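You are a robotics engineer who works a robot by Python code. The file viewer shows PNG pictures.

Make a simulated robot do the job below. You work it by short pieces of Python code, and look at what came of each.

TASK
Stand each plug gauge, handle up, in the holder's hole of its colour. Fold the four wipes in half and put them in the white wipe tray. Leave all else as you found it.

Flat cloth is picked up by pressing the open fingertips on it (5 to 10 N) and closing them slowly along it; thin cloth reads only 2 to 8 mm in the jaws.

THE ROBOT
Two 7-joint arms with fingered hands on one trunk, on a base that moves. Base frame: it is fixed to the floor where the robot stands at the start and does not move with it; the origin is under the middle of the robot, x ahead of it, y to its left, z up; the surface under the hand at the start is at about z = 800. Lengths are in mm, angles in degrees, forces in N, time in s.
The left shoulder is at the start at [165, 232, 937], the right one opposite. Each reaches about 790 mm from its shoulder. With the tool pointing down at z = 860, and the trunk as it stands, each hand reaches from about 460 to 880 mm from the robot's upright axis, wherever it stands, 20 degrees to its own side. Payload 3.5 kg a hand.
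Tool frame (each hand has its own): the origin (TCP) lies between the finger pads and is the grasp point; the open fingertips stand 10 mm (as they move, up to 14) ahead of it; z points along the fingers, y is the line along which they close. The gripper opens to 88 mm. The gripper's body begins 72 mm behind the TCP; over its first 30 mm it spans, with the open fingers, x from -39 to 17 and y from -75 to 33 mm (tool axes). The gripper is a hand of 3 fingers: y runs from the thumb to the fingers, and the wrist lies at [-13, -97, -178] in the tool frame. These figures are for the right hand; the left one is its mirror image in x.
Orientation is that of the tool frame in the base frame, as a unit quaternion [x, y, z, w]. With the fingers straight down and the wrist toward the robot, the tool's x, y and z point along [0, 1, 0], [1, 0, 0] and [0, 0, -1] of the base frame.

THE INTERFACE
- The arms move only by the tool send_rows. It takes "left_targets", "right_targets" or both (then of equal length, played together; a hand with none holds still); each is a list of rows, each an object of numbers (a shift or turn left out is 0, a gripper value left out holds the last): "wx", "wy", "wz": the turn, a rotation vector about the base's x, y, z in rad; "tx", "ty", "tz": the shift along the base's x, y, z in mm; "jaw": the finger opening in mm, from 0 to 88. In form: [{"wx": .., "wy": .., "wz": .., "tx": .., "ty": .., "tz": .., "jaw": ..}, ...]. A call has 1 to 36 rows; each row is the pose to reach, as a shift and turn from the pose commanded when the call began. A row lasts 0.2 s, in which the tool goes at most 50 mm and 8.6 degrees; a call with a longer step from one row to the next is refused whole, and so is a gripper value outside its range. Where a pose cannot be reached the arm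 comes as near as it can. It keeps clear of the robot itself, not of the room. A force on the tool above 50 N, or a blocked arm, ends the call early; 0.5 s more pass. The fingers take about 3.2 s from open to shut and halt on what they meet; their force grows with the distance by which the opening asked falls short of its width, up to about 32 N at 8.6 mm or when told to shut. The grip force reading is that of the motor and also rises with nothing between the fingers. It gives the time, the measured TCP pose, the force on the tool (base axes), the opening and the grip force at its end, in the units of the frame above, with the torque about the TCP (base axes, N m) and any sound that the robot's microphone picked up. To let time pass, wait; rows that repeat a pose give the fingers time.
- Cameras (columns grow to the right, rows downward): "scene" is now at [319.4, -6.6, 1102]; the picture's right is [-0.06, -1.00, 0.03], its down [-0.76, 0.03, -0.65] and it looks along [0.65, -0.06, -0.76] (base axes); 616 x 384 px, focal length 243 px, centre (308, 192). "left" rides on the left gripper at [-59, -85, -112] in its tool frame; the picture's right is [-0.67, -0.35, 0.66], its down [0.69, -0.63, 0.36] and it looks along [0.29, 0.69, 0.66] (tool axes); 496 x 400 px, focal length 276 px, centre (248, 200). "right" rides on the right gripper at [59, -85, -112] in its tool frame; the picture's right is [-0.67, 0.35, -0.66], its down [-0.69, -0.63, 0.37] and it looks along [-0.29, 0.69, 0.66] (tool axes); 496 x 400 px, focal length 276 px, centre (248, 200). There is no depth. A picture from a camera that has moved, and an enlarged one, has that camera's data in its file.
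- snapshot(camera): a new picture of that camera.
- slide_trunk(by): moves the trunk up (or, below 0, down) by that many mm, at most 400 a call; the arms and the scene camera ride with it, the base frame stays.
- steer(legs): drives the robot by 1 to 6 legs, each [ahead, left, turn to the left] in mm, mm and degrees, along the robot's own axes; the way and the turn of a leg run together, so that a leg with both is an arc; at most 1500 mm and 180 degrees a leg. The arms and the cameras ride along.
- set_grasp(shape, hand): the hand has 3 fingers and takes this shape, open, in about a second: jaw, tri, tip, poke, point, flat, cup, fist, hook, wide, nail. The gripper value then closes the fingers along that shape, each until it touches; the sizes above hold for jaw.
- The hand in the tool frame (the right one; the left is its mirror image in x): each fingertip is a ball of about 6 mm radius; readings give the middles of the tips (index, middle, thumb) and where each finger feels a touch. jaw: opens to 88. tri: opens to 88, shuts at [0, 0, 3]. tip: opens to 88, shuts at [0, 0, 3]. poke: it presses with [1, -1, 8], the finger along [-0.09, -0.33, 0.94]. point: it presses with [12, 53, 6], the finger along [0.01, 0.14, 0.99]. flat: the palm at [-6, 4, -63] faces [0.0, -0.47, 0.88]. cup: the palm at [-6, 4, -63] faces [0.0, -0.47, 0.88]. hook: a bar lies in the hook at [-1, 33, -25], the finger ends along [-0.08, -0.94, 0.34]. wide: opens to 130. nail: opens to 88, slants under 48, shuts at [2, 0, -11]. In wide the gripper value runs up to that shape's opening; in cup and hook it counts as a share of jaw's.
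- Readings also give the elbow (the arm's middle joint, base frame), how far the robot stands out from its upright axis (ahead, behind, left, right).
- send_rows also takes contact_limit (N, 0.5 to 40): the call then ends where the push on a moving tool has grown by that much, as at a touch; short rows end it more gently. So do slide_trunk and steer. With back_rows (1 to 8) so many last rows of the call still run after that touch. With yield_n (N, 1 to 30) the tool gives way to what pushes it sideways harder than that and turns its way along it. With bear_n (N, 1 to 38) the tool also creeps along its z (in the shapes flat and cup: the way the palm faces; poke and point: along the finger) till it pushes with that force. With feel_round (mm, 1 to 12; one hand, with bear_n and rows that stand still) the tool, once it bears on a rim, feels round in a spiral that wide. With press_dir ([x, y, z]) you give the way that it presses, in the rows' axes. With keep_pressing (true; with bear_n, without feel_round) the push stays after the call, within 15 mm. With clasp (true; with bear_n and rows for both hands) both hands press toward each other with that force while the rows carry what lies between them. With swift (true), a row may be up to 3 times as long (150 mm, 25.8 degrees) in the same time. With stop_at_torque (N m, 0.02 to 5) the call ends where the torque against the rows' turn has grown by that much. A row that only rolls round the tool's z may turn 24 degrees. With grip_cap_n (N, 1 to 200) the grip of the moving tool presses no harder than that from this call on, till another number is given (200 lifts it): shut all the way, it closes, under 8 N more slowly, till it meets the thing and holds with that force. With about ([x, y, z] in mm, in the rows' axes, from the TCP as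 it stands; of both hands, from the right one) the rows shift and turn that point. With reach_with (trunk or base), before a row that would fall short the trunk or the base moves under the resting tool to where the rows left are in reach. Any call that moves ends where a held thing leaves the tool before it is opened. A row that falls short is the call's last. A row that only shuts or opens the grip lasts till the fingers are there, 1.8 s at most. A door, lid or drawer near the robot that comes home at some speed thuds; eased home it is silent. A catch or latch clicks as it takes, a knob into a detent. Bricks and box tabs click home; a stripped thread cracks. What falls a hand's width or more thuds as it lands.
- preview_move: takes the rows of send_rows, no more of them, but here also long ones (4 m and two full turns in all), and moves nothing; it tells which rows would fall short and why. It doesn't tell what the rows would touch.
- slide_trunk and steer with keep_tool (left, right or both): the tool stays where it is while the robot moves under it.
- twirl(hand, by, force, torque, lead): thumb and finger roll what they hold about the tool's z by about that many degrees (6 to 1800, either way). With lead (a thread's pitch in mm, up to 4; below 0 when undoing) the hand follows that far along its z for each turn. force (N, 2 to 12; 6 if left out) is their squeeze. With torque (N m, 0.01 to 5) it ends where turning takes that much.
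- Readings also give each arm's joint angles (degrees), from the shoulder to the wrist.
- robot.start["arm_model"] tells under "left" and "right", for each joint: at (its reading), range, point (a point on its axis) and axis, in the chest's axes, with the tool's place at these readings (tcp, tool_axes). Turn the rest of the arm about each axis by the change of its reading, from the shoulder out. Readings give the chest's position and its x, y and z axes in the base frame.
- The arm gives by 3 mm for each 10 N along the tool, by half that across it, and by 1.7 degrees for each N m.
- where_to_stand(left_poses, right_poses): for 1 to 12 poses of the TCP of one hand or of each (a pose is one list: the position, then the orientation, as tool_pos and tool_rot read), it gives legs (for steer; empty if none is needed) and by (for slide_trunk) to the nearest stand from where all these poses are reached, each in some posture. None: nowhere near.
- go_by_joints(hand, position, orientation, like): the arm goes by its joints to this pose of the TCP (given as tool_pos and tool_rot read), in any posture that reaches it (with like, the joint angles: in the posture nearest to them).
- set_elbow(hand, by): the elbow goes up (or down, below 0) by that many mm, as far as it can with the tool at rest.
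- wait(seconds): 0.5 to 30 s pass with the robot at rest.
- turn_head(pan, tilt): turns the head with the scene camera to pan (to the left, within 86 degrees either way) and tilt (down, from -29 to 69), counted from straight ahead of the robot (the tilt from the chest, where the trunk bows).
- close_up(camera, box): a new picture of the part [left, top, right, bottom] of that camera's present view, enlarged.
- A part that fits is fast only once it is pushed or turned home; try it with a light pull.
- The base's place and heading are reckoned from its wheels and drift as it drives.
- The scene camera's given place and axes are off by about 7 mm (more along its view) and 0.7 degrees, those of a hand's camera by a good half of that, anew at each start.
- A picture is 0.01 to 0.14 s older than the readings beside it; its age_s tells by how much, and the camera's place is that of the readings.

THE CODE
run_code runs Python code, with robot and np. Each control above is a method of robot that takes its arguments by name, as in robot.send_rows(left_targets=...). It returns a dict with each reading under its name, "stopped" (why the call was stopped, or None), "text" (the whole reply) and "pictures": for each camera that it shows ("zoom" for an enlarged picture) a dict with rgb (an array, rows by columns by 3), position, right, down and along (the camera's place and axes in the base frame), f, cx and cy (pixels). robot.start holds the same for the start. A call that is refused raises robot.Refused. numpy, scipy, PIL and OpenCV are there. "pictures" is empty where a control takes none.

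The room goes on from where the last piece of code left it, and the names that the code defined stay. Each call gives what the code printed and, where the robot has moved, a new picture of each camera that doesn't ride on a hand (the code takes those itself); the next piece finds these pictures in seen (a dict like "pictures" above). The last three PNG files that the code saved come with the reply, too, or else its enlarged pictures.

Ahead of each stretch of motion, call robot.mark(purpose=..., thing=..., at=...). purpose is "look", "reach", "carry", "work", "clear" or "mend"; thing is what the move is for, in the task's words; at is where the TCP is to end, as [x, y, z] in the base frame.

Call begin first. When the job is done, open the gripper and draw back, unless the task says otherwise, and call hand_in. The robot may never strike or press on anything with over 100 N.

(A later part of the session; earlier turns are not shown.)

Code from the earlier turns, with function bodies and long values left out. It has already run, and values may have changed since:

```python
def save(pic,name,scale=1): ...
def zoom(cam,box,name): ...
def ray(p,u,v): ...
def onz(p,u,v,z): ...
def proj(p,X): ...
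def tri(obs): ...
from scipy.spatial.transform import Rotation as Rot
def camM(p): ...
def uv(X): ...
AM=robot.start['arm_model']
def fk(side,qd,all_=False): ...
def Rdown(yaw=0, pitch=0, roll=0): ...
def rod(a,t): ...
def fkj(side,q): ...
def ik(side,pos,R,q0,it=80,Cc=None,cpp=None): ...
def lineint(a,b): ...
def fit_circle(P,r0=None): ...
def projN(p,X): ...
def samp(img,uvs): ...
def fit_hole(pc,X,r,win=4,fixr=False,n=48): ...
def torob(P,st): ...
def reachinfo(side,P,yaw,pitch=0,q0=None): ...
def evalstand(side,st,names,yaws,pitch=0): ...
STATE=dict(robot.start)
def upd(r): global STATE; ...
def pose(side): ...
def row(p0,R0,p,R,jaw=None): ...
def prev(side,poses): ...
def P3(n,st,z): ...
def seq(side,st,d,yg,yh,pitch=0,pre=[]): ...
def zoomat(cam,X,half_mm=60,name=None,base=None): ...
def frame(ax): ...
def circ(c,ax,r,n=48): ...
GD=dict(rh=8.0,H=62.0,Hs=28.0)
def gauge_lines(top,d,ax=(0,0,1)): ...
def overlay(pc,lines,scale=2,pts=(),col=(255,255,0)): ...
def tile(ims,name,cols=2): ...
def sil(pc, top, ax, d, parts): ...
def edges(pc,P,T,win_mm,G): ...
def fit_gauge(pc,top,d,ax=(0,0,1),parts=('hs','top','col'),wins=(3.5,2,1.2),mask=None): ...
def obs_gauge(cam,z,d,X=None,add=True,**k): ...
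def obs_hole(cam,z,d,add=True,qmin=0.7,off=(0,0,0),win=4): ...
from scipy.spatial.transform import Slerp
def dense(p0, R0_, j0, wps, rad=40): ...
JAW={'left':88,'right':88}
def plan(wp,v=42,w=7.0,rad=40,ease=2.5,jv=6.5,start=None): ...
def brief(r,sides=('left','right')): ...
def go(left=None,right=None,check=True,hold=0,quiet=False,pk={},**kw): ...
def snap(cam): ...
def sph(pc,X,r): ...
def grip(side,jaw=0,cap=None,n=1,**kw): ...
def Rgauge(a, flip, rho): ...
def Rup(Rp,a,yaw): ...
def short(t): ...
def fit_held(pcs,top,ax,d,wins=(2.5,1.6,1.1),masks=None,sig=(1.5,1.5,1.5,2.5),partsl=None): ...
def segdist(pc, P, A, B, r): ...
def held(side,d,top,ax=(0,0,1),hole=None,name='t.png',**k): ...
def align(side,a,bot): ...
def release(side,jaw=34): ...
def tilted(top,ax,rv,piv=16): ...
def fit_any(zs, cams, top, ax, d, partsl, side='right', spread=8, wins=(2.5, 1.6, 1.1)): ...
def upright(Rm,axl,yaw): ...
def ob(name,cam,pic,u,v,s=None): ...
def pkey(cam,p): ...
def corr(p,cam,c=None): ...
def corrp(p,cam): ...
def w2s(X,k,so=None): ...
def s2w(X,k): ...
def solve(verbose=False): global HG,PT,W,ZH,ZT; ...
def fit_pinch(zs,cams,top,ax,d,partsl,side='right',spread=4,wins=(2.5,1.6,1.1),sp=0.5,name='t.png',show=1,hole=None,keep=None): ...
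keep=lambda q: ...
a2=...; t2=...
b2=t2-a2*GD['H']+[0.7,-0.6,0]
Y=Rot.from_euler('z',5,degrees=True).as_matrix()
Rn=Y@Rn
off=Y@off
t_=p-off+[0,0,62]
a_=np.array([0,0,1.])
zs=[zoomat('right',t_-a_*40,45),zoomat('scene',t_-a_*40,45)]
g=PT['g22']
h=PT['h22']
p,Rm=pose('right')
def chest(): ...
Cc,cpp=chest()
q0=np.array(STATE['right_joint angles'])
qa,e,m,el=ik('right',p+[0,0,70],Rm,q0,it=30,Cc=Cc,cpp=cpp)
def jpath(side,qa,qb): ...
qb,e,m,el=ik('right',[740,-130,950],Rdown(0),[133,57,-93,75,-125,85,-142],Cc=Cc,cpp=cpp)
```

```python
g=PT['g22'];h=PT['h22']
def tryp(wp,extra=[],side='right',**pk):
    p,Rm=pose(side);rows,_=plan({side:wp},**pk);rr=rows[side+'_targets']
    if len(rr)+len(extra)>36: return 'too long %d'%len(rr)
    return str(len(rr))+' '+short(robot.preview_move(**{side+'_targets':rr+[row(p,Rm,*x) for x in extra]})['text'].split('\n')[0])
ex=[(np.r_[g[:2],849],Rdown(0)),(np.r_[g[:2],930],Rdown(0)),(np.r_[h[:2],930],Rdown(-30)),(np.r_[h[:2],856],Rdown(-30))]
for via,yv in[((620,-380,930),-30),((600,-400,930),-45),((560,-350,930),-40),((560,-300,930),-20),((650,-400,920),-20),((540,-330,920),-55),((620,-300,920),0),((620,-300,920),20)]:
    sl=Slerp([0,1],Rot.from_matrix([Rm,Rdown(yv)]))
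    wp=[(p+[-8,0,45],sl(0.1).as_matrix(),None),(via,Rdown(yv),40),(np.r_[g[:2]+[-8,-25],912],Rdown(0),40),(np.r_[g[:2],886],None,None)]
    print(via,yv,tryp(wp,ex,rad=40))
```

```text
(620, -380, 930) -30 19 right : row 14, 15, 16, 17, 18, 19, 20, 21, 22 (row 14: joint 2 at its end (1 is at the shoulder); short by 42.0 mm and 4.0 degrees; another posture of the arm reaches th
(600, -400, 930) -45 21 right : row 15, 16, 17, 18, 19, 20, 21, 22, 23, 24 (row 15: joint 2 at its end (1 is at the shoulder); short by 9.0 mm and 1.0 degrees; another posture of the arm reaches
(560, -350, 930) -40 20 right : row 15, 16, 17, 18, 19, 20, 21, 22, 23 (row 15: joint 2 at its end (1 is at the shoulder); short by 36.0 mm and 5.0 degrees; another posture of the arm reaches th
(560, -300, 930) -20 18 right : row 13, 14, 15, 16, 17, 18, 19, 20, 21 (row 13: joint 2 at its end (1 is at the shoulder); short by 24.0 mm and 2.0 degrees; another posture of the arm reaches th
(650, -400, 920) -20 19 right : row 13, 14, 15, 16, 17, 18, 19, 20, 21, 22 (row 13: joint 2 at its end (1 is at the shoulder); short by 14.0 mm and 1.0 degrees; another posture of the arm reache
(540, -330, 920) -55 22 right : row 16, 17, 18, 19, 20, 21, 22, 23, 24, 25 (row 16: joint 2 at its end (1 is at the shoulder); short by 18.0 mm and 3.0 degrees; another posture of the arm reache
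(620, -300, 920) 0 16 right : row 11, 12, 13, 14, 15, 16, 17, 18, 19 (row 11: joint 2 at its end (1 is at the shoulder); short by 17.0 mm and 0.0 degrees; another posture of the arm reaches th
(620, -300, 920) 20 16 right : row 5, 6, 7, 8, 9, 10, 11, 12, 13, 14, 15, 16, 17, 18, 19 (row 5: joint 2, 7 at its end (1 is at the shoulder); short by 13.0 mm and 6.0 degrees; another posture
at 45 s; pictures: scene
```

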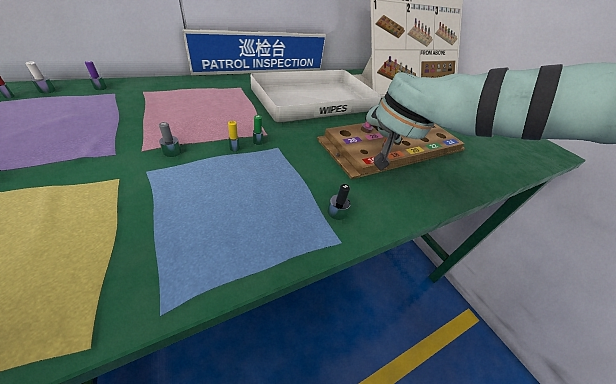

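```python
def manifold(side,q,step=6,n=60):
    p_,R_,J,P=fkj(side,q);out=[];rg=np.array(AM[side]['range']);prevn=None
    for sgn in(1,-1):
        qq=np.array(q,float);prevn=None;L=[]
        for i in range(n):
            pp,RR,J,P=fkj(side,qq);nv=np.linalg.svd(J)[2][-1]
            if prevn is None: nv*=sgn*np.sign(nv[0])
            elif nv@prevn<0: nv=-nv
            prevn=nv;qq=qq+nv*step
            for k in range(3):
                pp,RR,J,P=fkj(side,qq);e=np.r_[p_-pp,200*Rot.from_matrix(R_@RR.T).as_rotvec()];qq=qq+np.degrees(np.linalg.pinv(J)@e)
            m=min((qq-rg[:,0]).min(),(rg[:,1]-qq).min());L.append((qq.copy(),Cc@P[3]+cpp,m))
            if m<-3:break
        out=L[::-1]+out if sgn<0 else L
    return out
def follow(side,q,poses,n=8):
    pp,RR,_,_=fkj(side,q);pp=Cc@pp+cpp;RR=Cc@RR
    for P_,R_ in poses:
        sl=Slerp([0,1],Rot.from_matrix([RR,R_]))
        for t in np.linspace(0,1,n+1)[1:]: q,e,m,el=ik(side,pp+(np.array(P_)-pp)*t,sl(t).as_matrix(),q,it=12,Cc=Cc,cpp=cpp)
        pp,RR=np.array(P_,float),R_
    return q,e
for P_,yv in[((660,-330,940),-15),((620,-300,940),-15)]:
    q1,e=follow('right',q0,[(p+[-8,0,45],Rm),(P_,Rdown(yv))]);print(P_,q1,e)
    for qq,el,m in manifold('right',q1)[::4]: print('   ',qq.round(),el.round(),round(m))
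```

```text
(660, -330, 940) [ -20.9  137.6   58.1   83.4 -105.2   78.7 -154. ] 1.3410122843207142e-13
    [ -71.  139.  129.   84. -146.  109. -170.] [ 334. -447.  999.] -5
    [ -60.  136.  113.   83. -136.  101. -164.] [ 324. -449. 1022.] 6
    [ -48.  135.   96.   83. -126.   94. -160.] [ 315. -447. 1044.] 12
    [ -36.  135.   79.   83. -117.   88. -157.] [ 306. -442. 1064.] 12
    [ -24.  137.   62.   83. -108.   81. -154.] [ 298. -433. 1086.] 10
    [ -11.  142.   42.   84.  -94.   71. -153.] [ 288. -414. 1115.] 5
    [  -3.  148.   27.   84.  -81.   62. -153.] [ 281. -390. 1139.] -1
(620, -300, 940) [ -15.2  134.3   57.7   95.8 -109.8   83.5 -146.5] 1.328967869387214e-13
    [ -70.  135.  128.   96. -145.  113. -162.] [ 320. -459. 1005.] -4
    [ -58.  133.  112.   96. -136.  106. -157.] [ 309. -459. 1028.] 8
    [ -45.  132.   95.   95. -128.   99. -153.] [ 299. -457. 1049.] 15
    [ -31.  132.   79.   95. -120.   92. -150.] [ 290. -453. 1068.] 15
    [ -18.  134.   62.   96. -112.   85. -147.] [ 281. -444. 1089.] 13
    [  -4.  138.   42.   96. -100.   75. -144.] [ 268. -427. 1119.] 9
    [   5.  145.   27.   97.  -88.   65. -144.] [ 257. -402. 1145.] 2
at 45 s; pictures: none, as the robot has not moved
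```

```python
sl=Slerp([0,1],Rot.from_matrix([Rm,Rdown(-15)]))
robot.mark(purpose='clear',thing='orange plug gauge 18',at=[620,-320,975])
r=go(right=[(p+[-8,0,45],sl(0.1).as_matrix(),None),((620,-320,975),Rdown(-15),40)],pk=dict(rad=30))
Cc,cpp=chest();qa=np.array(STATE['right_joint angles'])
qb,e,m,el=ik('right',[755,-115,970],Rdown(-5),[133,57,-93,75,-125,85,-142],Cc=Cc,cpp=cpp);print(qb,e,m)
jpath('right',qa,qb)
```

```text
rows 11 t=47.3 stopped=None
 right: pos [620.1, -320.1, 975.4] z-axis [-0.004, -0.008, -1.0] yaw -15.0 F [-0.2, 0.4, -0.4] T [0.05, -0.13, 0.06] w 38.6 gf 0.0 tips [[0.0, 24.9, 3.0], [-6.8, -3.2, -39.9], [-1.7, -26.8, 2.6]] q [-10.7, 134.3, 55.7, 90.1, -107.4, 87.0, -155.0]
 right joints allow a turn about the tool's z of: [40.0, -10.0]
 robot x, y, heading: [-0.1, -1.0, 0.3]
 chest position: [105.2, 0.1, 935.5]
[ 144.2   45.8 -100.2   57.1 -108.7   84.9 -157.7] 2.574554905286234e-13 14.29535167338264
0.0 [ 620.  -321.6  975.5] z [ 0. -0. -1.] cam [ 553.  -241.8 1086.9] elbow [ 270.4 -441.  1102.1] wr [ 518.3 -306.4 1156.8]
0.1 [ 608.7 -417.4  997.4] z [ 0.1  0.1 -1. ] cam [ 548.6 -337.1 1112.3] elbow [ 232.3 -474.6 1086.1] wr [ 496.2 -399.9 1172. ]
0.2 [ 596.6 -488.4  983.4] z [ 0.1  0.2 -1. ] cam [ 542.3 -418.1 1107.4] elbow [ 211.7 -502.4 1052.2] wr [ 479.  -481.  1155.4]
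0.3 [ 599.2 -522.6  942.2] z [ 0.2  0.4 -0.9] cam [ 548.8 -470.3 1076.2] elbow [ 213.5 -520.3 1009.7] wr [ 481.1 -535.9 1113.4]
0.4 [ 621.9 -514.2  891.6] z [ 0.1  0.5 -0.8] cam [ 574.7 -482.9 1033.2] elbow [ 237.9 -524.5  969.4] wr [ 508.4 -554.1 1061.8]
0.5 [ 658.7 -466.1  850.4] z [ 0.1  0.6 -0.8] cam [ 615.5 -453.2  996. ] elbow [ 280.1 -513.1  941.6] wr [ 556.1 -531.8 1019.5]
0.6 [ 697.4 -390.1  829.9] z [-0.   0.6 -0.8] cam [ 658.5 -387.1  977.4] elbow [ 331.1 -485.9  933.8] wr [ 610.4 -473.3 1000.1]
0.7 [ 727.4 -302.7  833. ] z [-0.1  0.6 -0.8] cam [ 690.  -298.1  980.8] elbow [ 379.9 -444.8  949. ] wr [ 655.5 -389.2 1008.5]
0.8 [ 745.3 -221.1  857.3] z [-0.2  0.4 -0.9] cam [ 702.2 -202.9 1002.4] elbow [ 415.9 -393.4  985.6] wr [ 679.5 -293.7 1041.3]
0.9 [ 753.6 -157.   901.7] z [-0.1  0.2 -1. ] cam [ 695.5 -116.6 1036.8] elbow [ 430.7 -336.3 1037.8] wr [ 678.2 -200.4 1091.1]
1.0 [ 755.  -115.1  970. ] z [ 0.  0. -1.] cam [ 675.5  -48.9 1082. ] elbow [ 419.7 -278.3 1097. ] wr [ 652.5 -119.  1151.5]
at 47 s; pictures: scene
```

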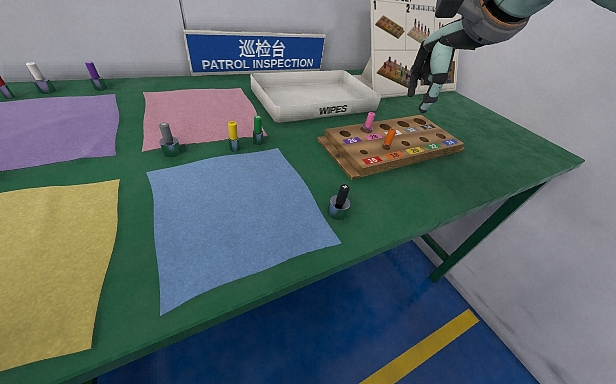

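```python
robot.mark(purpose='reach',thing='green plug gauge 22',at=[g[0],g[1],850])
try:
    r=upd(robot.go_by_joints(hand='right',position=[755,-115,970],orientation=Rot.from_matrix(Rdown(-5)).as_quat().tolist(),like=[float(x) for x in qb]));brief(r,['right'])
except robot.Refused as e: print('refused',e)
```

```text
t=51.8 stopped=None
 right: pos [755.2, -114.7, 969.9] z-axis [-0.006, 0.003, -1.0] yaw -4.9 F [0.1, 1.2, 0.6] T [-0.23, -0.04, -0.11] w 38.6 gf 0.0 tips [[0.0, 24.9, 3.0], [-6.8, -3.2, -39.9], [-1.7, -26.8, 2.6]] q [143.5, 46.2, -98.3, 57.3, -110.4, 86.0, -158.2]
 robot x, y, heading: [-0.1, -1.0, 0.3]
 chest position: [106.1, 0.8, 934.9]
at 52 s; pictures: scene
```

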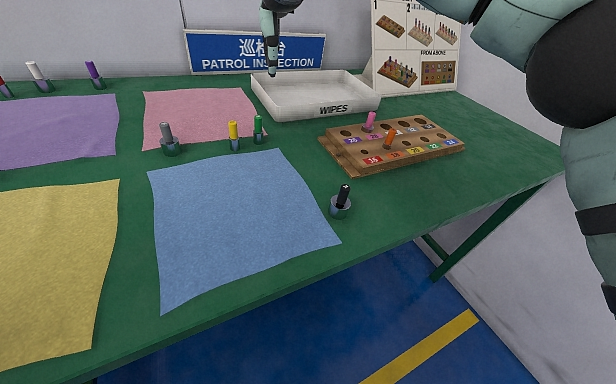

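```python
GOFF={'right':np.array([0.1,-0.2,0]),'left':np.array([-0.1,-0.2,0])}
def grasp_pose(side,d,R): g=PT['g%d'%d];return np.r_[g[:2],g[2]-13]-R@GOFF[side]
def see_gauge(side,d,add=True,parts=('hs','top','col')):
    p,Rm=pose(side);tp=np.array(STATE[side+'_fingertips'])
    z=zoomat(side,PT['g%d'%d]-[0,0,25],40);pc=corr(z,side)
    def mask(E,N):
        P,_,_=sil(pc,PT['g%d'%d],(0,0,1),d,parts);return ~segdist(pc,P,p+Rm@tp[2],p+Rm@np.array([0,tp[2][1]*0.5-18,-35.]),(7,12))
    t,q,E=fit_gauge(pc,PT['g%d'%d],d,parts=parts,mask=mask)
    print('seen g',d,t,'dev',t-PT['g%d'%d],'q',round(q,2),'in tool',Rm.T@(t-p))
    if add and q>0.6: ob('g%d'%d,side,z,*projN(pc,t),s=0.2*z['f']/260)
    return t,q,overlay(pc,gauge_lines(t,d),1,E)
HELD={}
def close_on(side,d,t,cap=7):
    p,Rm=pose(side);e=Rm.T@(t-p)-GOFF[side];e[2]=0;rows=[]
    sh=Rm@e if (abs(e[0])>0.8 or abs(e[1])>1.5) else np.zeros(3)
    assert np.linalg.norm(sh)<5
    if sh.any(): rows.append(dict(tx=float(sh[0]),ty=float(sh[1])))
    rows.append(dict(tx=float(sh[0]),ty=float(sh[1]),jaw=0))
    r=upd(robot.send_rows(**{side+'_targets':rows},grip_cap_n=cap));JAW[side]=0;p,Rm=pose(side)
    HELD[side]=Rm.T@(t-p);tc=r.get(side+'_touch');print('closed: shift',sh,'top in tool',HELD[side],'touch',tc,'tips',r[side+'_fingertips'],'w',r[side+'_gripper_width'],'gf',r[side+'_finger_force'])
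    return tc is not None and tc[0] is not None and tc[2] is not None and tc[0][1]-tc[2][1]>14
Rg=Rdown(-5);tgt=grasp_pose('right',22,Rg)
r=go(right=[(tgt+[0,0,50],Rg,36),(tgt,None,32)],pk=dict(v=30,rad=20),hold=1)
t,q,im=see_gauge('right',22);im.save('t.png')
if q>0.6: ok=close_on('right',22,t);print(ok)
```

```text
rows 8 t=53.7 stopped=None
 right: pos [779.1, -99.0, 849.7] z-axis [0.004, -0.002, -1.0] yaw -4.9 F [-0.5, 0.7, -0.8] T [-0.15, -0.02, 0.16] w 32.3 gf 0.1 tips [[-0.3, 21.5, 4.0], [-7.6, -3.0, -39.5], [0.2, -23.0, 1.9]] q [132.1, 43.4, -98.6, 61.4, -115.3, 73.5, -144.5]
 right joints allow a turn about the tool's z of: [50.0, -20.0]
 robot x, y, heading: [-0.1, -1.0, 0.3]
 chest position: [106.2, 0.8, 934.9]
seen g 22 [780.  -98.6 862.6] dev [ 0.8 -0.7  0. ] q 0.69 in tool [  0.4   0.9 -12.9]
closed: shift [0. 0. 0.] top in tool [  0.4   1.  -12.9] touch [[2.6, 6.0, 4.0], None, [1.3, -9.8, 1.7]] tips [[1.4, 9.6, 4.1], [-6.5, -3.5, -43.5], [0.1, -14.3, 2.3]] w 9.9 gf 3.3
True
at 55 s; pictures: scene, t.png
```

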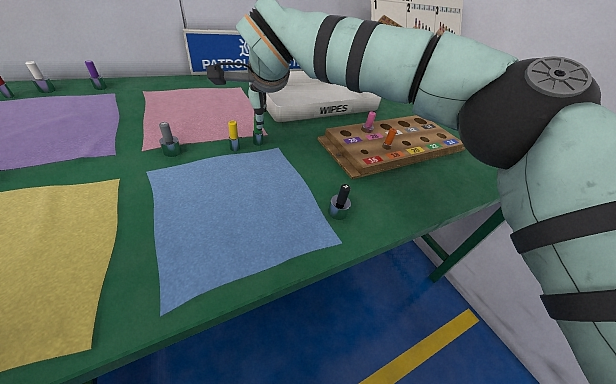

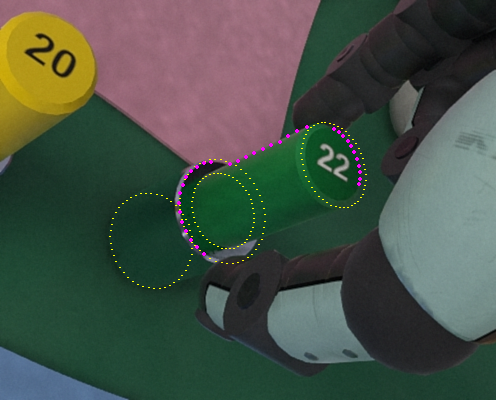

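```python
p,Rm=pose('right');t_=p+Rm@np.array([1,-1.5,-12.9]);a_=np.array([0,0,1.])
zs=[zoomat('right',t_-a_*30,40),zoomat('scene',t_-a_*30,40)]
t2,a2=fit_pinch(zs,('right','scene'),t_,a_,22,[('hs','top','col'),('ss','hs','bot','col')],show=2,sp=2)
```

```text
q 0.75 x [ 0.   0.7  0.6 -0.6 -2.7] tilt [ 2.7 -0.6] in tool [  1.6  -0.8 -13.5] [-0.007, 0.053, -0.999] bottom-hole [ 57.1 395.6 -25.7]
at 55 s; pictures: t.png
```

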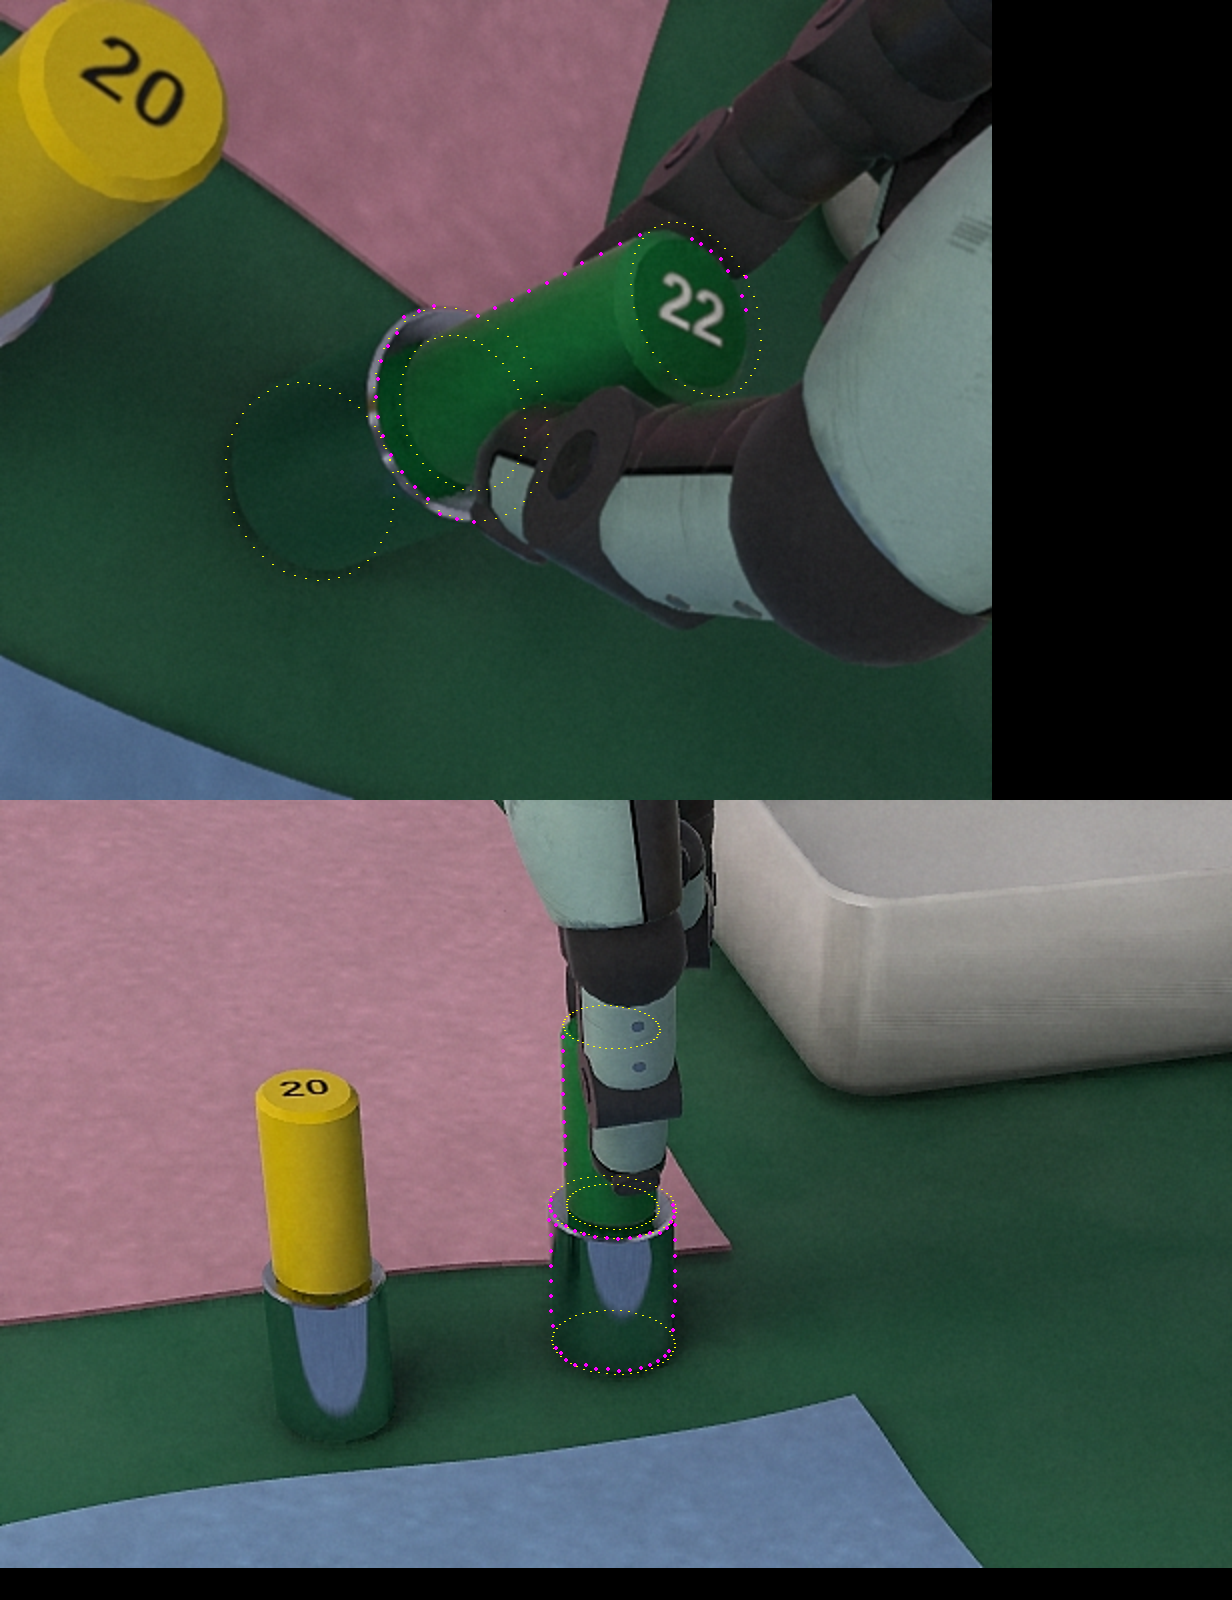

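```python
GD.update(H=61.0,Hs=27.5)
HELD['right']=np.array([1.4,-1.0,-12.8]);HAX={'right':np.array([-0.007,0.04,-0.999]),'left':np.array([0,0,-1.])}
def carry(side,d,yaw,zc=932,via=[],v=36,hover=6):
    p,Rm=pose(side);h=PT['h%d'%d];ax=HAX[side]/np.linalg.norm(HAX[side]);Rh=upright(Rdown(yaw),ax+1e-6,yaw)
    tgt=np.r_[h[:2],ZH+hover+GD['H']]-Rh@HELD[side]
    robot.mark(purpose='carry',thing='%s plug gauge %d to the %s hole'%(COL[d],d,COL[d]),at=[float(tgt[0]),float(tgt[1]),float(tgt[2]-hover-18)])
    wp=([(np.r_[p[:2],zc],None,None)] if p[2]<zc-15 else [])+via+[(np.r_[tgt[:2],zc],Rh,None),(tgt,None,None)]
    return go(**{side:wp},hold=1,pk=dict(v=v,rad=28))
def measure(side,d,show=2,holes=(),**k):
    p,Rm=pose(side);ax=HAX[side]/np.linalg.norm(HAX[side]);t_=p+Rm@HELD[side];a_=Rm@ax
    if holes:
        z=zoomat(side,PT['h%d'%d],110)
        for hh in holes: obs_hole(side,z,hh,qmin=0.8)
        solve()
    zs=[zoomat(side,t_-a_*36,42),zoomat('scene',t_-a_*36,42)]
    t2,a2=fit_pinch(zs,(side,'scene'),t_,a_,d,[('hs','top','col','ss','bot')]*2,side=side,show=show,sp=1.2,**k)
    return t2,a2
def insert(side,d,t2,a2,adj=(0,0,0)):
    h=PT['h%d'%d];Rn,off=align(side,a2,t2-a2*GD['H']+adj)
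    r=go(**{side:[(np.r_[h[:2],ZH+3]+off,Rn,None),(np.r_[h[:2],ZH-18.5]+off,None,None)]},pk=dict(v=5,w=2.5,rad=1.5,ease=1.5),contact_limit=6)
    p,Rm=pose(side);dep=(p-off)-h;print('lower end vs hole',dep);return dep[2]<-15
COL={16:'red',18:'orange',20:'yellow',22:'green',24:'blue',26:'purple',28:'pink',30:'white',32:'grey',34:'black'}
r=carry('right',22,-35)
t2,a2=measure('right',22,holes=(20,32))
```

```text
rows 18 t=59.8 stopped=None
 right: pos [718.6, -493.6, 881.3] z-axis [0.023, -0.031, -0.999] yaw -35.0 F [0.9, 1.3, -0.1] T [-0.15, 0.13, -0.06] w 10.6 gf 6.9 tips [[0.4, 9.5, 3.7], [-7.0, -2.5, -48.4], [0.1, -14.3, 2.3]] q [133.9, 83.9, -108.2, 68.1, -117.6, 74.2, -150.7]
 right_touch: [[1.1, 5.5, 3.7], None, [1.3, -8.8, 2.3]]
 right joints allow a turn about the tool's z of: [60.0, -10.0]
 robot x, y, heading: [-0.1, -1.0, 0.3]
 chest position: [105.4, -0.4, 936.1]
h 20 right [ 707.8 -431.6  826.9] dev [ 0.3 -0.5  0. ] q 1.0
h 32 right [ 792.1 -479.5  827. ] dev [-0.1 -0.2  0. ] q 0.98
cal {'scene': [2.34, -3.27, -2.56, -0.04, 0.21, 0.36], 'left': [0.41, 1.87, 5.4, -0.28, -0.04, -0.11], 'right': [-3.06, 2.36, -7.07, 0.02, -0.36, 0.3]} zt,hg,zh [800.4  62.2 826.7] rms 0.34 stand [0.0, 0.0, 0.0] last pose err [-0.06, 0.06, 0.04, 0.0, 0.0, 0.0]
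q 0.73 x [ 0.3 -0.8 -0.4 -1.2 -0.2] tilt [ 0.5 -1.1] in tool [  0.7  -0.1 -12.4] [-0.022, 0.055, -0.998] bottom-hole [-0.3  1.2  5.9]
at 60 s; pictures: scene, t.png
```

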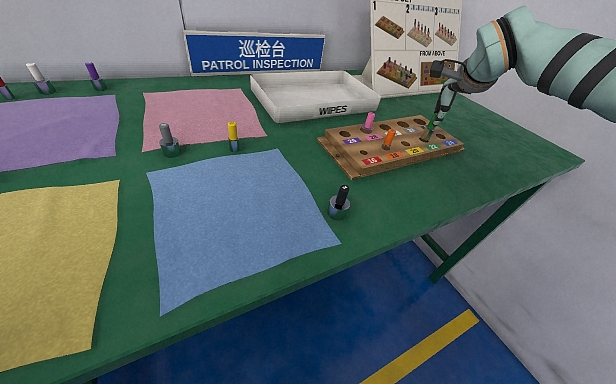

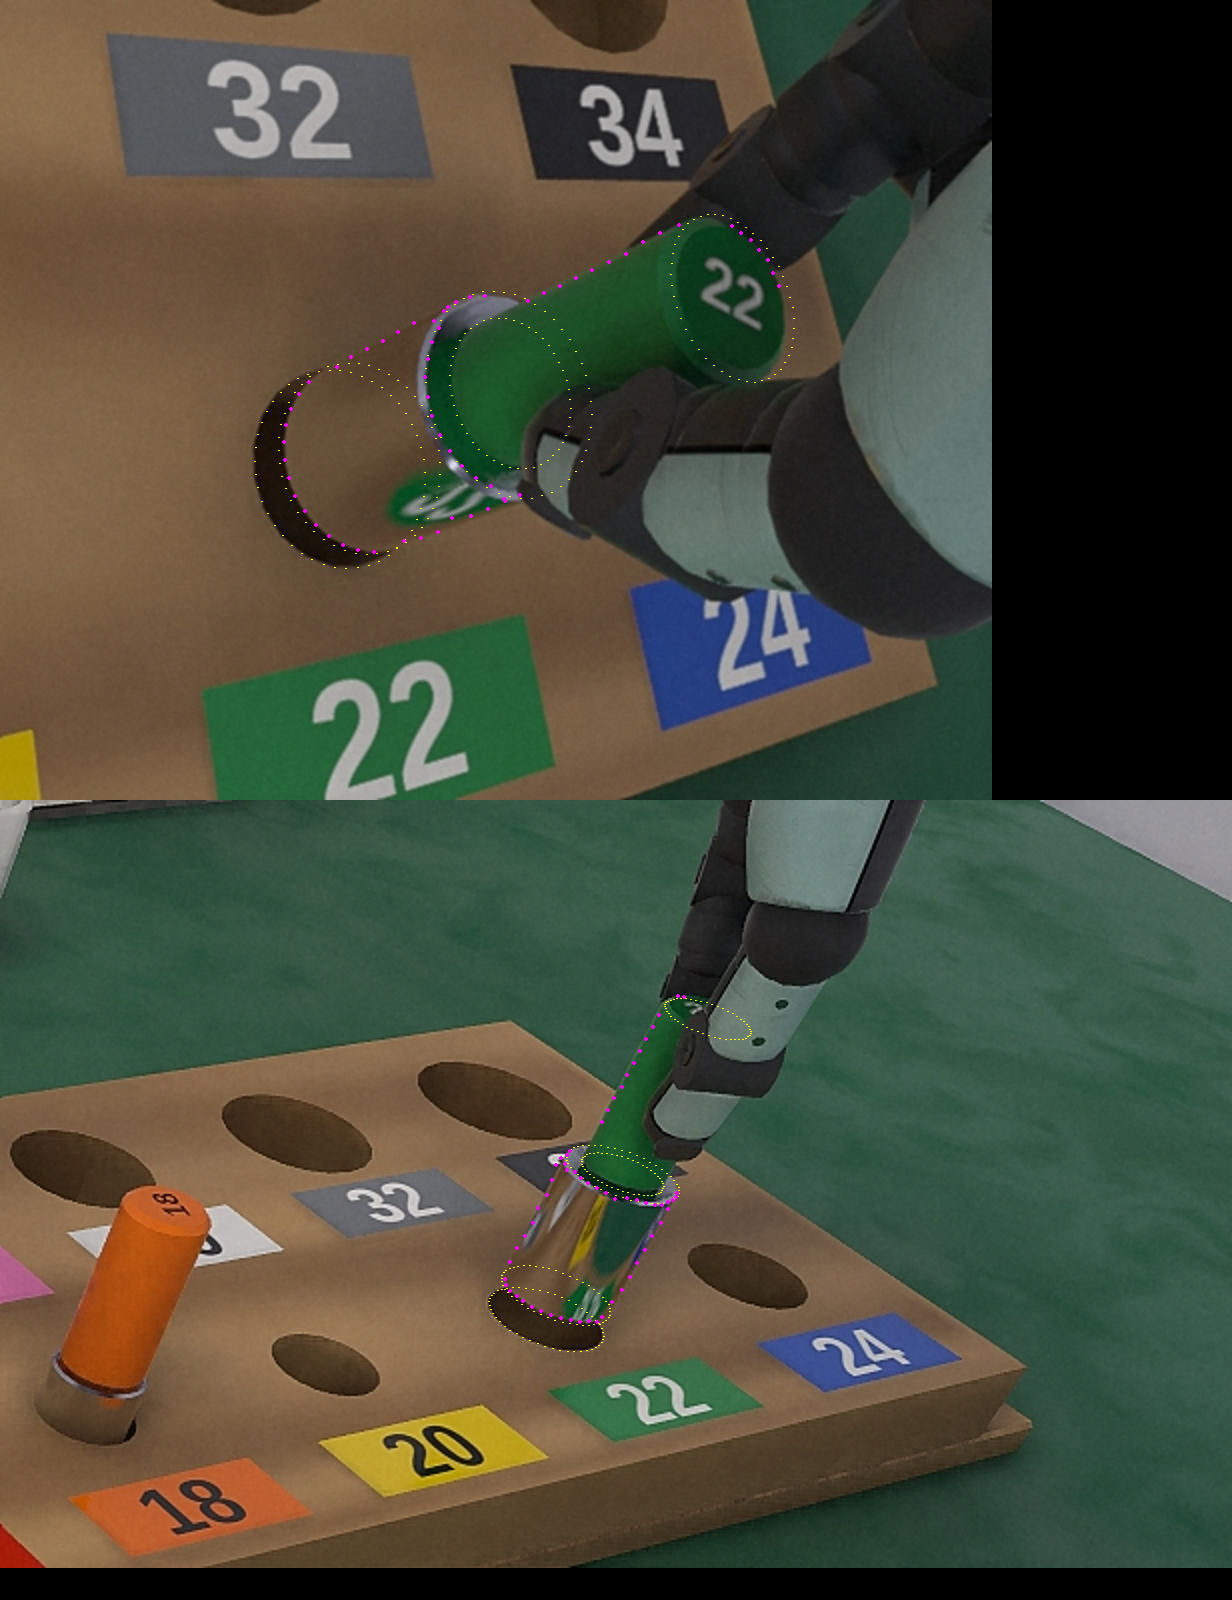

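```python
ok=insert('right',22,t2,a2)
def next_pick(side,d,yaw,prevd=None,zc=905,via=[],v=42):
    p,Rm=pose(side);Rg=Rdown(yaw);tgt=grasp_pose(side,d,Rg);wp=[]
    if prevd:
        robot.mark(purpose='clear',thing='%s plug gauge %d'%(COL[prevd],prevd),at=[float(p[0]),float(p[1]),zc]);release(side,34);p,Rm=pose(side)
        wp=[(np.r_[p[:2],zc],None,None)]
    robot.mark(purpose='reach',thing='%s plug gauge %d'%(COL[d],d),at=[float(x) for x in tgt])
    return go(**{side:wp+via+[(np.r_[tgt[:2],zc],Rg,36),(tgt,None,32)]},pk=dict(v=v,rad=20,ease=3),hold=1)
if ok:
    r=next_pick('right',20,8,22)
    t,q,im=see_gauge('right',20);im.save('t.png')
```

```text
rows 7 t=61.4 stopped=None
 right: pos [718.4, -494.2, 857.7] z-axis [0.034, -0.043, -0.998] yaw -34.8 F [0.7, 0.7, 2.0] T [-0.06, -0.01, 0.1] w 10.6 gf 6.6 tips [[0.4, 9.5, 3.7], [-7.0, -2.5, -48.4], [0.1, -14.3, 2.3]] q [131.2, 84.7, -108.2, 71.1, -119.2, 70.8, -146.1]
 right_touch: [[0.4, 5.7, 4.3], None, [1.2, -9.1, 1.7]]
 right joints allow a turn about the tool's z of: [70.0, -20.0]
 robot x, y, heading: [-0.1, -1.0, 0.3]
 chest position: [105.4, -0.4, 936.1]
lower end vs hole [ -0.   -0.3 -17.7]
rows 17 t=67.2 stopped=None
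 right: pos [759.8, -46.7, 849.3] z-axis [0.006, -0.002, -1.0] yaw 7.9 F [0.2, 1.5, 0.2] T [-0.1, 0.09, 0.06] w 32.7 gf 0.1 tips [[0.8, 22.3, 3.5], [-8.4, -3.1, -40.6], [0.4, -22.8, 2.6]] q [133.2, 41.6, -97.9, 64.8, -110.6, 68.2, -149.8]
 right joints allow a turn about the tool's z of: [60.0, -10.0]
 robot x, y, heading: [-0.1, -1.0, 0.3]
 chest position: [106.6, 0.8, 933.9]
seen g 20 [758.8 -46.3 862.6] dev [-0.8  0.4  0. ] q 0.79 in tool [  0.5  -0.8 -13.3]
at 67 s; pictures: scene, t.png
```

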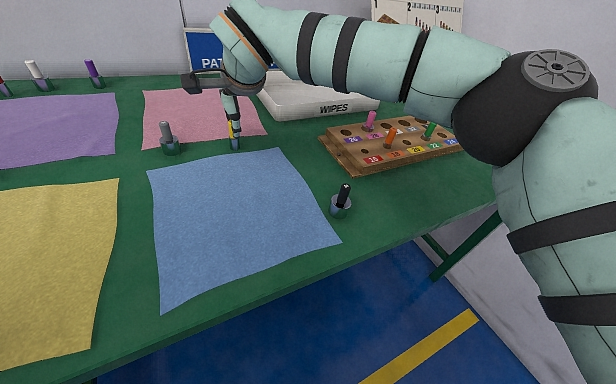

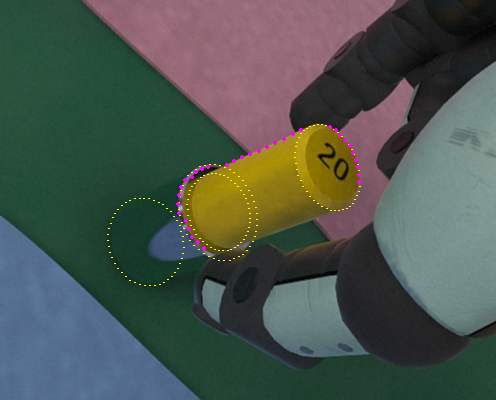

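```python
GOFF={'right':np.array([0.4,-0.5,0]),'left':np.array([-0.4,-0.5,0])}
ok=close_on('right',20,t)
if ok:
    HELD['right']=HELD['right']*[0,0,1]+[0.6,-0.5,0];HAX['right']=np.array([-0.015,0.05,-1])
    r=carry('right',20,-27)
    t2,a2=measure('right',20,holes=(30,),show=1)
```

```text
closed: shift [0. 0. 0.] top in tool [  0.9  -0.8 -13.1] touch [[1.1, 7.1, 2.9], None, [1.3, -8.3, 1.8]] tips [[-0.2, 11.3, 3.0], [-7.9, -2.5, -44.1], [0.0, -13.3, 3.0]] w 12.5 gf 7.3
rows 18 t=73.3 stopped=None
 right: pos [709.2, -432.1, 880.7] z-axis [0.039, -0.037, -0.999] yaw -27.1 F [-0.3, 1.6, 0.2] T [-0.23, 0.03, -0.18] w 12.2 gf 7.0 tips [[-0.2, 11.3, 3.0], [-8.0, -2.2, -48.3], [0.0, -13.3, 3.0]] q [137.7, 85.6, -109.1, 81.0, -120.3, 74.0, -146.3]
 right_touch: [[0.7, 7.4, 3.5], None, [-0.2, -8.3, 1.8]]
 right joints allow a turn about the tool's z of: [80.0, -20.0]
 robot x, y, heading: [-0.1, -1.0, 0.3]
 chest position: [105.9, -0.2, 934.9]
h 30 right [ 781.3 -418.4  826.7] dev [-0.2  0.2  0. ] q 0.98
cal {'scene': [2.36, -3.23, -2.66, -0.05, 0.21, 0.34], 'left': [0.47, 2.0, 5.34, -0.29, -0.03, -0.12], 'right': [-2.98, 2.34, -7.15, 0.02, -0.37, 0.28]} zt,hg,zh [800.4  62.2 826.8] rms 0.34 stand [0.0, 0.0, 0.0] last pose err [0.04, -0.03, 0.04, -0.0, -0.01, -0.0]
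q 0.72 x [ 0.9 -0.9 -0.2 -0.8  0.4] tilt [-0.5 -0.7] in tool [ -0.    0.7 -12.9] [-0.03, 0.05, -0.998] bottom-hole [2.1 0.4 5.9]
at 73 s; pictures: scene, t.png
```

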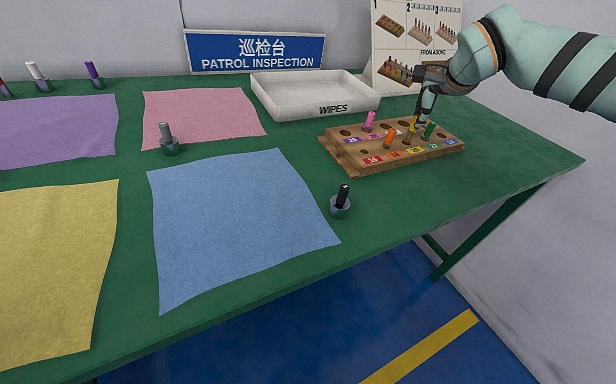

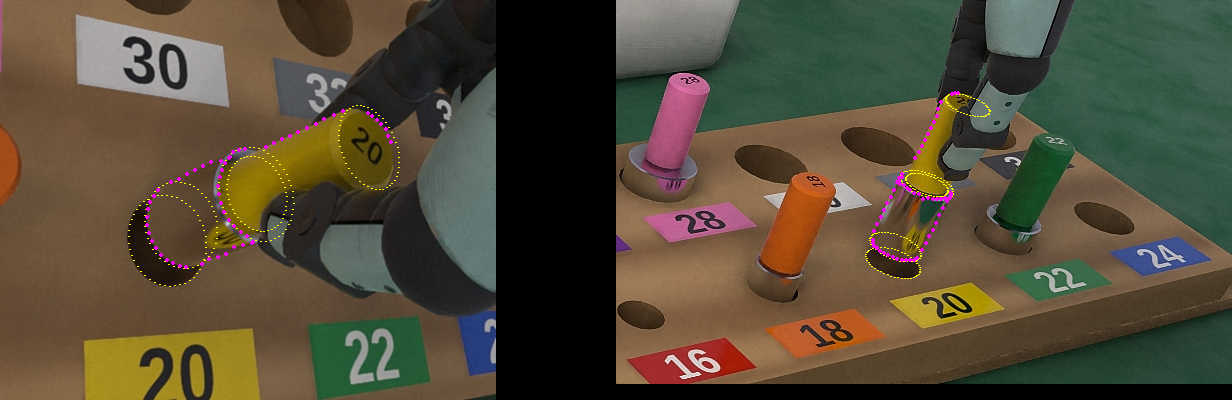

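```python
ok=insert('right',20,t2,a2)
if ok:
    p,Rm=pose('right')
    robot.mark(purpose='clear',thing='yellow plug gauge 20',at=[float(p[0]),float(p[1]),905]);release('right',34)
    tr=grasp_pose('right',34,Rdown(-22));gl=PT['g32']
    robot.mark(purpose='reach',thing='black plug gauge 34 (right hand) and grey plug gauge 32 (left hand)',at=[float(x) for x in tr])
    upd(robot.set_grasp(shape='tip',hand='left'));JAW['left']=88
    p,Rm=pose('right');pl,Rl=pose('left')
    r=go(right=[(np.r_[p[:2],905],None,None),(np.r_[tr[:2],905],Rdown(-22),36),(tr,None,32)],
         left=[(pl+[15,-10,-6],None,82),(np.r_[gl[:2],925],Rdown(-15),46),(np.r_[gl[:2],886],None,40)],pk=dict(rad=20,ease=3),hold=1)
    t,q,im=see_gauge('right',34)
    L1=snap('left');save(L1,'l1.png',2);im.save('t.png')
```

```text
rows 7 t=75.1 stopped=None
 right: pos [707.2, -431.6, 857.3] z-axis [0.035, -0.046, -0.998] yaw -27.1 F [-0.6, 1.1, 1.2] T [-0.2, -0.11, 0.14] w 13.5 gf 6.8 tips [[-0.2, 11.3, 3.0], [-7.1, -1.3, -50.1], [0.6, -12.1, 2.1]] q [135.2, 86.1, -109.3, 83.2, -121.8, 71.7, -142.7]
 right_touch: [[0.7, 7.9, 2.7], None, [1.7, -7.7, 1.6]]
 right joints allow a turn about the tool's z of: [90.0, -20.0]
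 robot x, y, heading: [-0.1, -1.0, 0.3]
 chest position: [105.7, -0.2, 934.8]
lower end vs hole [ -0.3   0.3 -17.5]
rows 14 t=81.4 stopped=None
 left: pos [759.2, 71.0, 887.9] z-axis [0.0, 0.0, -1.0] yaw -15.0 F [-0.1, 0.0, -0.9] T [-0.38, -0.03, 0.04] w 37.6 gf 0.0 tips [[0.3, 25.7, 4.2], [7.2, -2.8, -39.6], [0.1, -27.4, 2.8]] q [111.2, 37.5, -43.9, 63.0, 88.4, -100.9, 59.3]
 right: pos [555.9, -201.0, 849.7] z-axis [-0.002, -0.004, -1.0] yaw -22.0 F [0.5, 2.1, 1.1] T [-0.37, 0.19, 0.05] w 33.3 gf 0.0 tips [[-0.3, 21.5, 2.8], [-8.1, -2.7, -39.0], [-0.2, -23.2, 2.0]] q [148.1, 79.0, -107.4, 127.7, -132.3, 96.4, -108.7]
 left joints allow a turn about the tool's z of: [50.0, -70.0]
 right joints allow a turn about the tool's z of: [320.0, -50.0]
 robot x, y, heading: [-0.1, -1.0, 0.3]
 chest position: [106.5, -0.5, 934.5]
seen g 34 [ 555.3 -200.1  862.5] dev [-0.8  0.1  0. ] q 0.8 in tool [  0.5  -0.9 -12.8]
at 81 s; pictures: scene, l1.png, t.png
```

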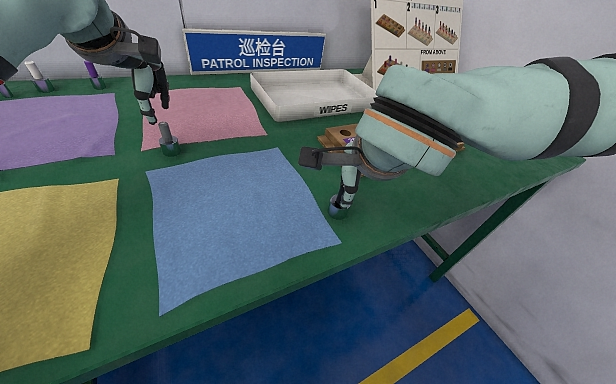

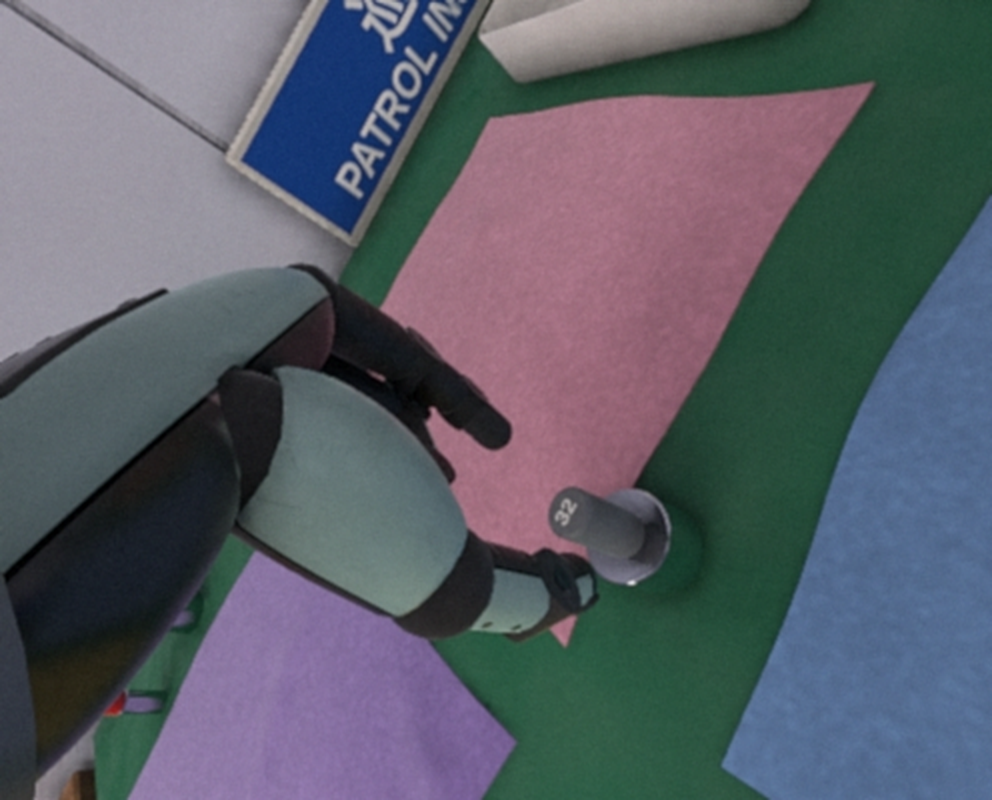

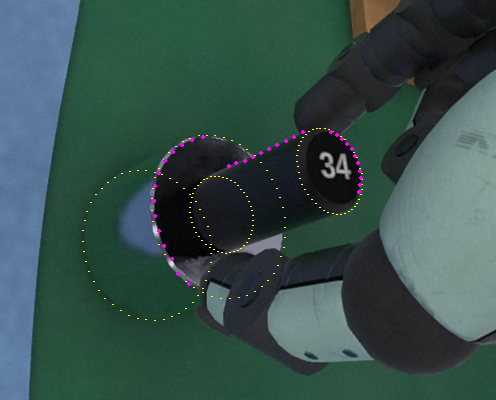

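```python
t34=t
for n,u,v in[('c_pink_nr',875,81),('c_pink_fr',490,118),('c_pink_nl',567,647),('c_pur_nr',518,743),('c_blue_fl',722,765)]:
    print(n,projN(corr(L1,'left'),PT[n])*2,(u,v));ob(n,'left',L1,u/2,v/2,0.7)
pl,Rl=pose('left');tl=[pl+Rl@np.array(x) for x in STATE['left_fingertips']]
zl=zoomat('left',PT['g32']-[0,0,15],45,base=L1);zs_=zoomat('scene',PT['g32'],45)
im=obs_gauge('left',zl,32,wins=(5,3,1.5))
tile([im]+[overlay(corr(z,c),[sph(corr(z,c),x,5) for x in(tl[0],tl[2])]+gauge_lines(PT['g32'],32),1) for z,c in((zl,'left'),(zs_,'scene'))],'t.png',3)
solve();print(PT['g32'])
tile([overlay(corr(z,c),[sph(corr(z,c),x,5) for x in(tl[0],tl[2])]+gauge_lines(PT['g32'],32),2) for z,c in((zl,'left'),(zs_,'scene'))],'t2.png',1)
```

```text
c_pink_nr [869.3  86.5] (875, 81)
c_pink_fr [492.4 120.7] (490, 118)
c_pink_nl [567.9 648.9] (567, 647)
c_pur_nr [516.7 745.5] (518, 743)
c_blue_fl [724.3 768.2] (722, 765)
g 32 left [760.6  70.  862.6] dev [ 0.3 -0.7  0. ] q 1.0
cal {'scene': [2.38, -3.04, -2.75, -0.03, 0.2, 0.33], 'left': [0.17, 2.56, 5.79, -0.31, 0.0, -0.14], 'right': [-3.05, 2.31, -7.23, 0.05, -0.36, 0.27]} zt,hg,zh [800.4  62.1 826.8] rms 0.37 stand [0.0, 0.0, 0.0] last pose err [-0.0, 0.19, -0.14, 0.03, 0.04, 0.03]
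[760.3  70.8 862.6]
at 81 s; pictures: t.png, t2.png
```

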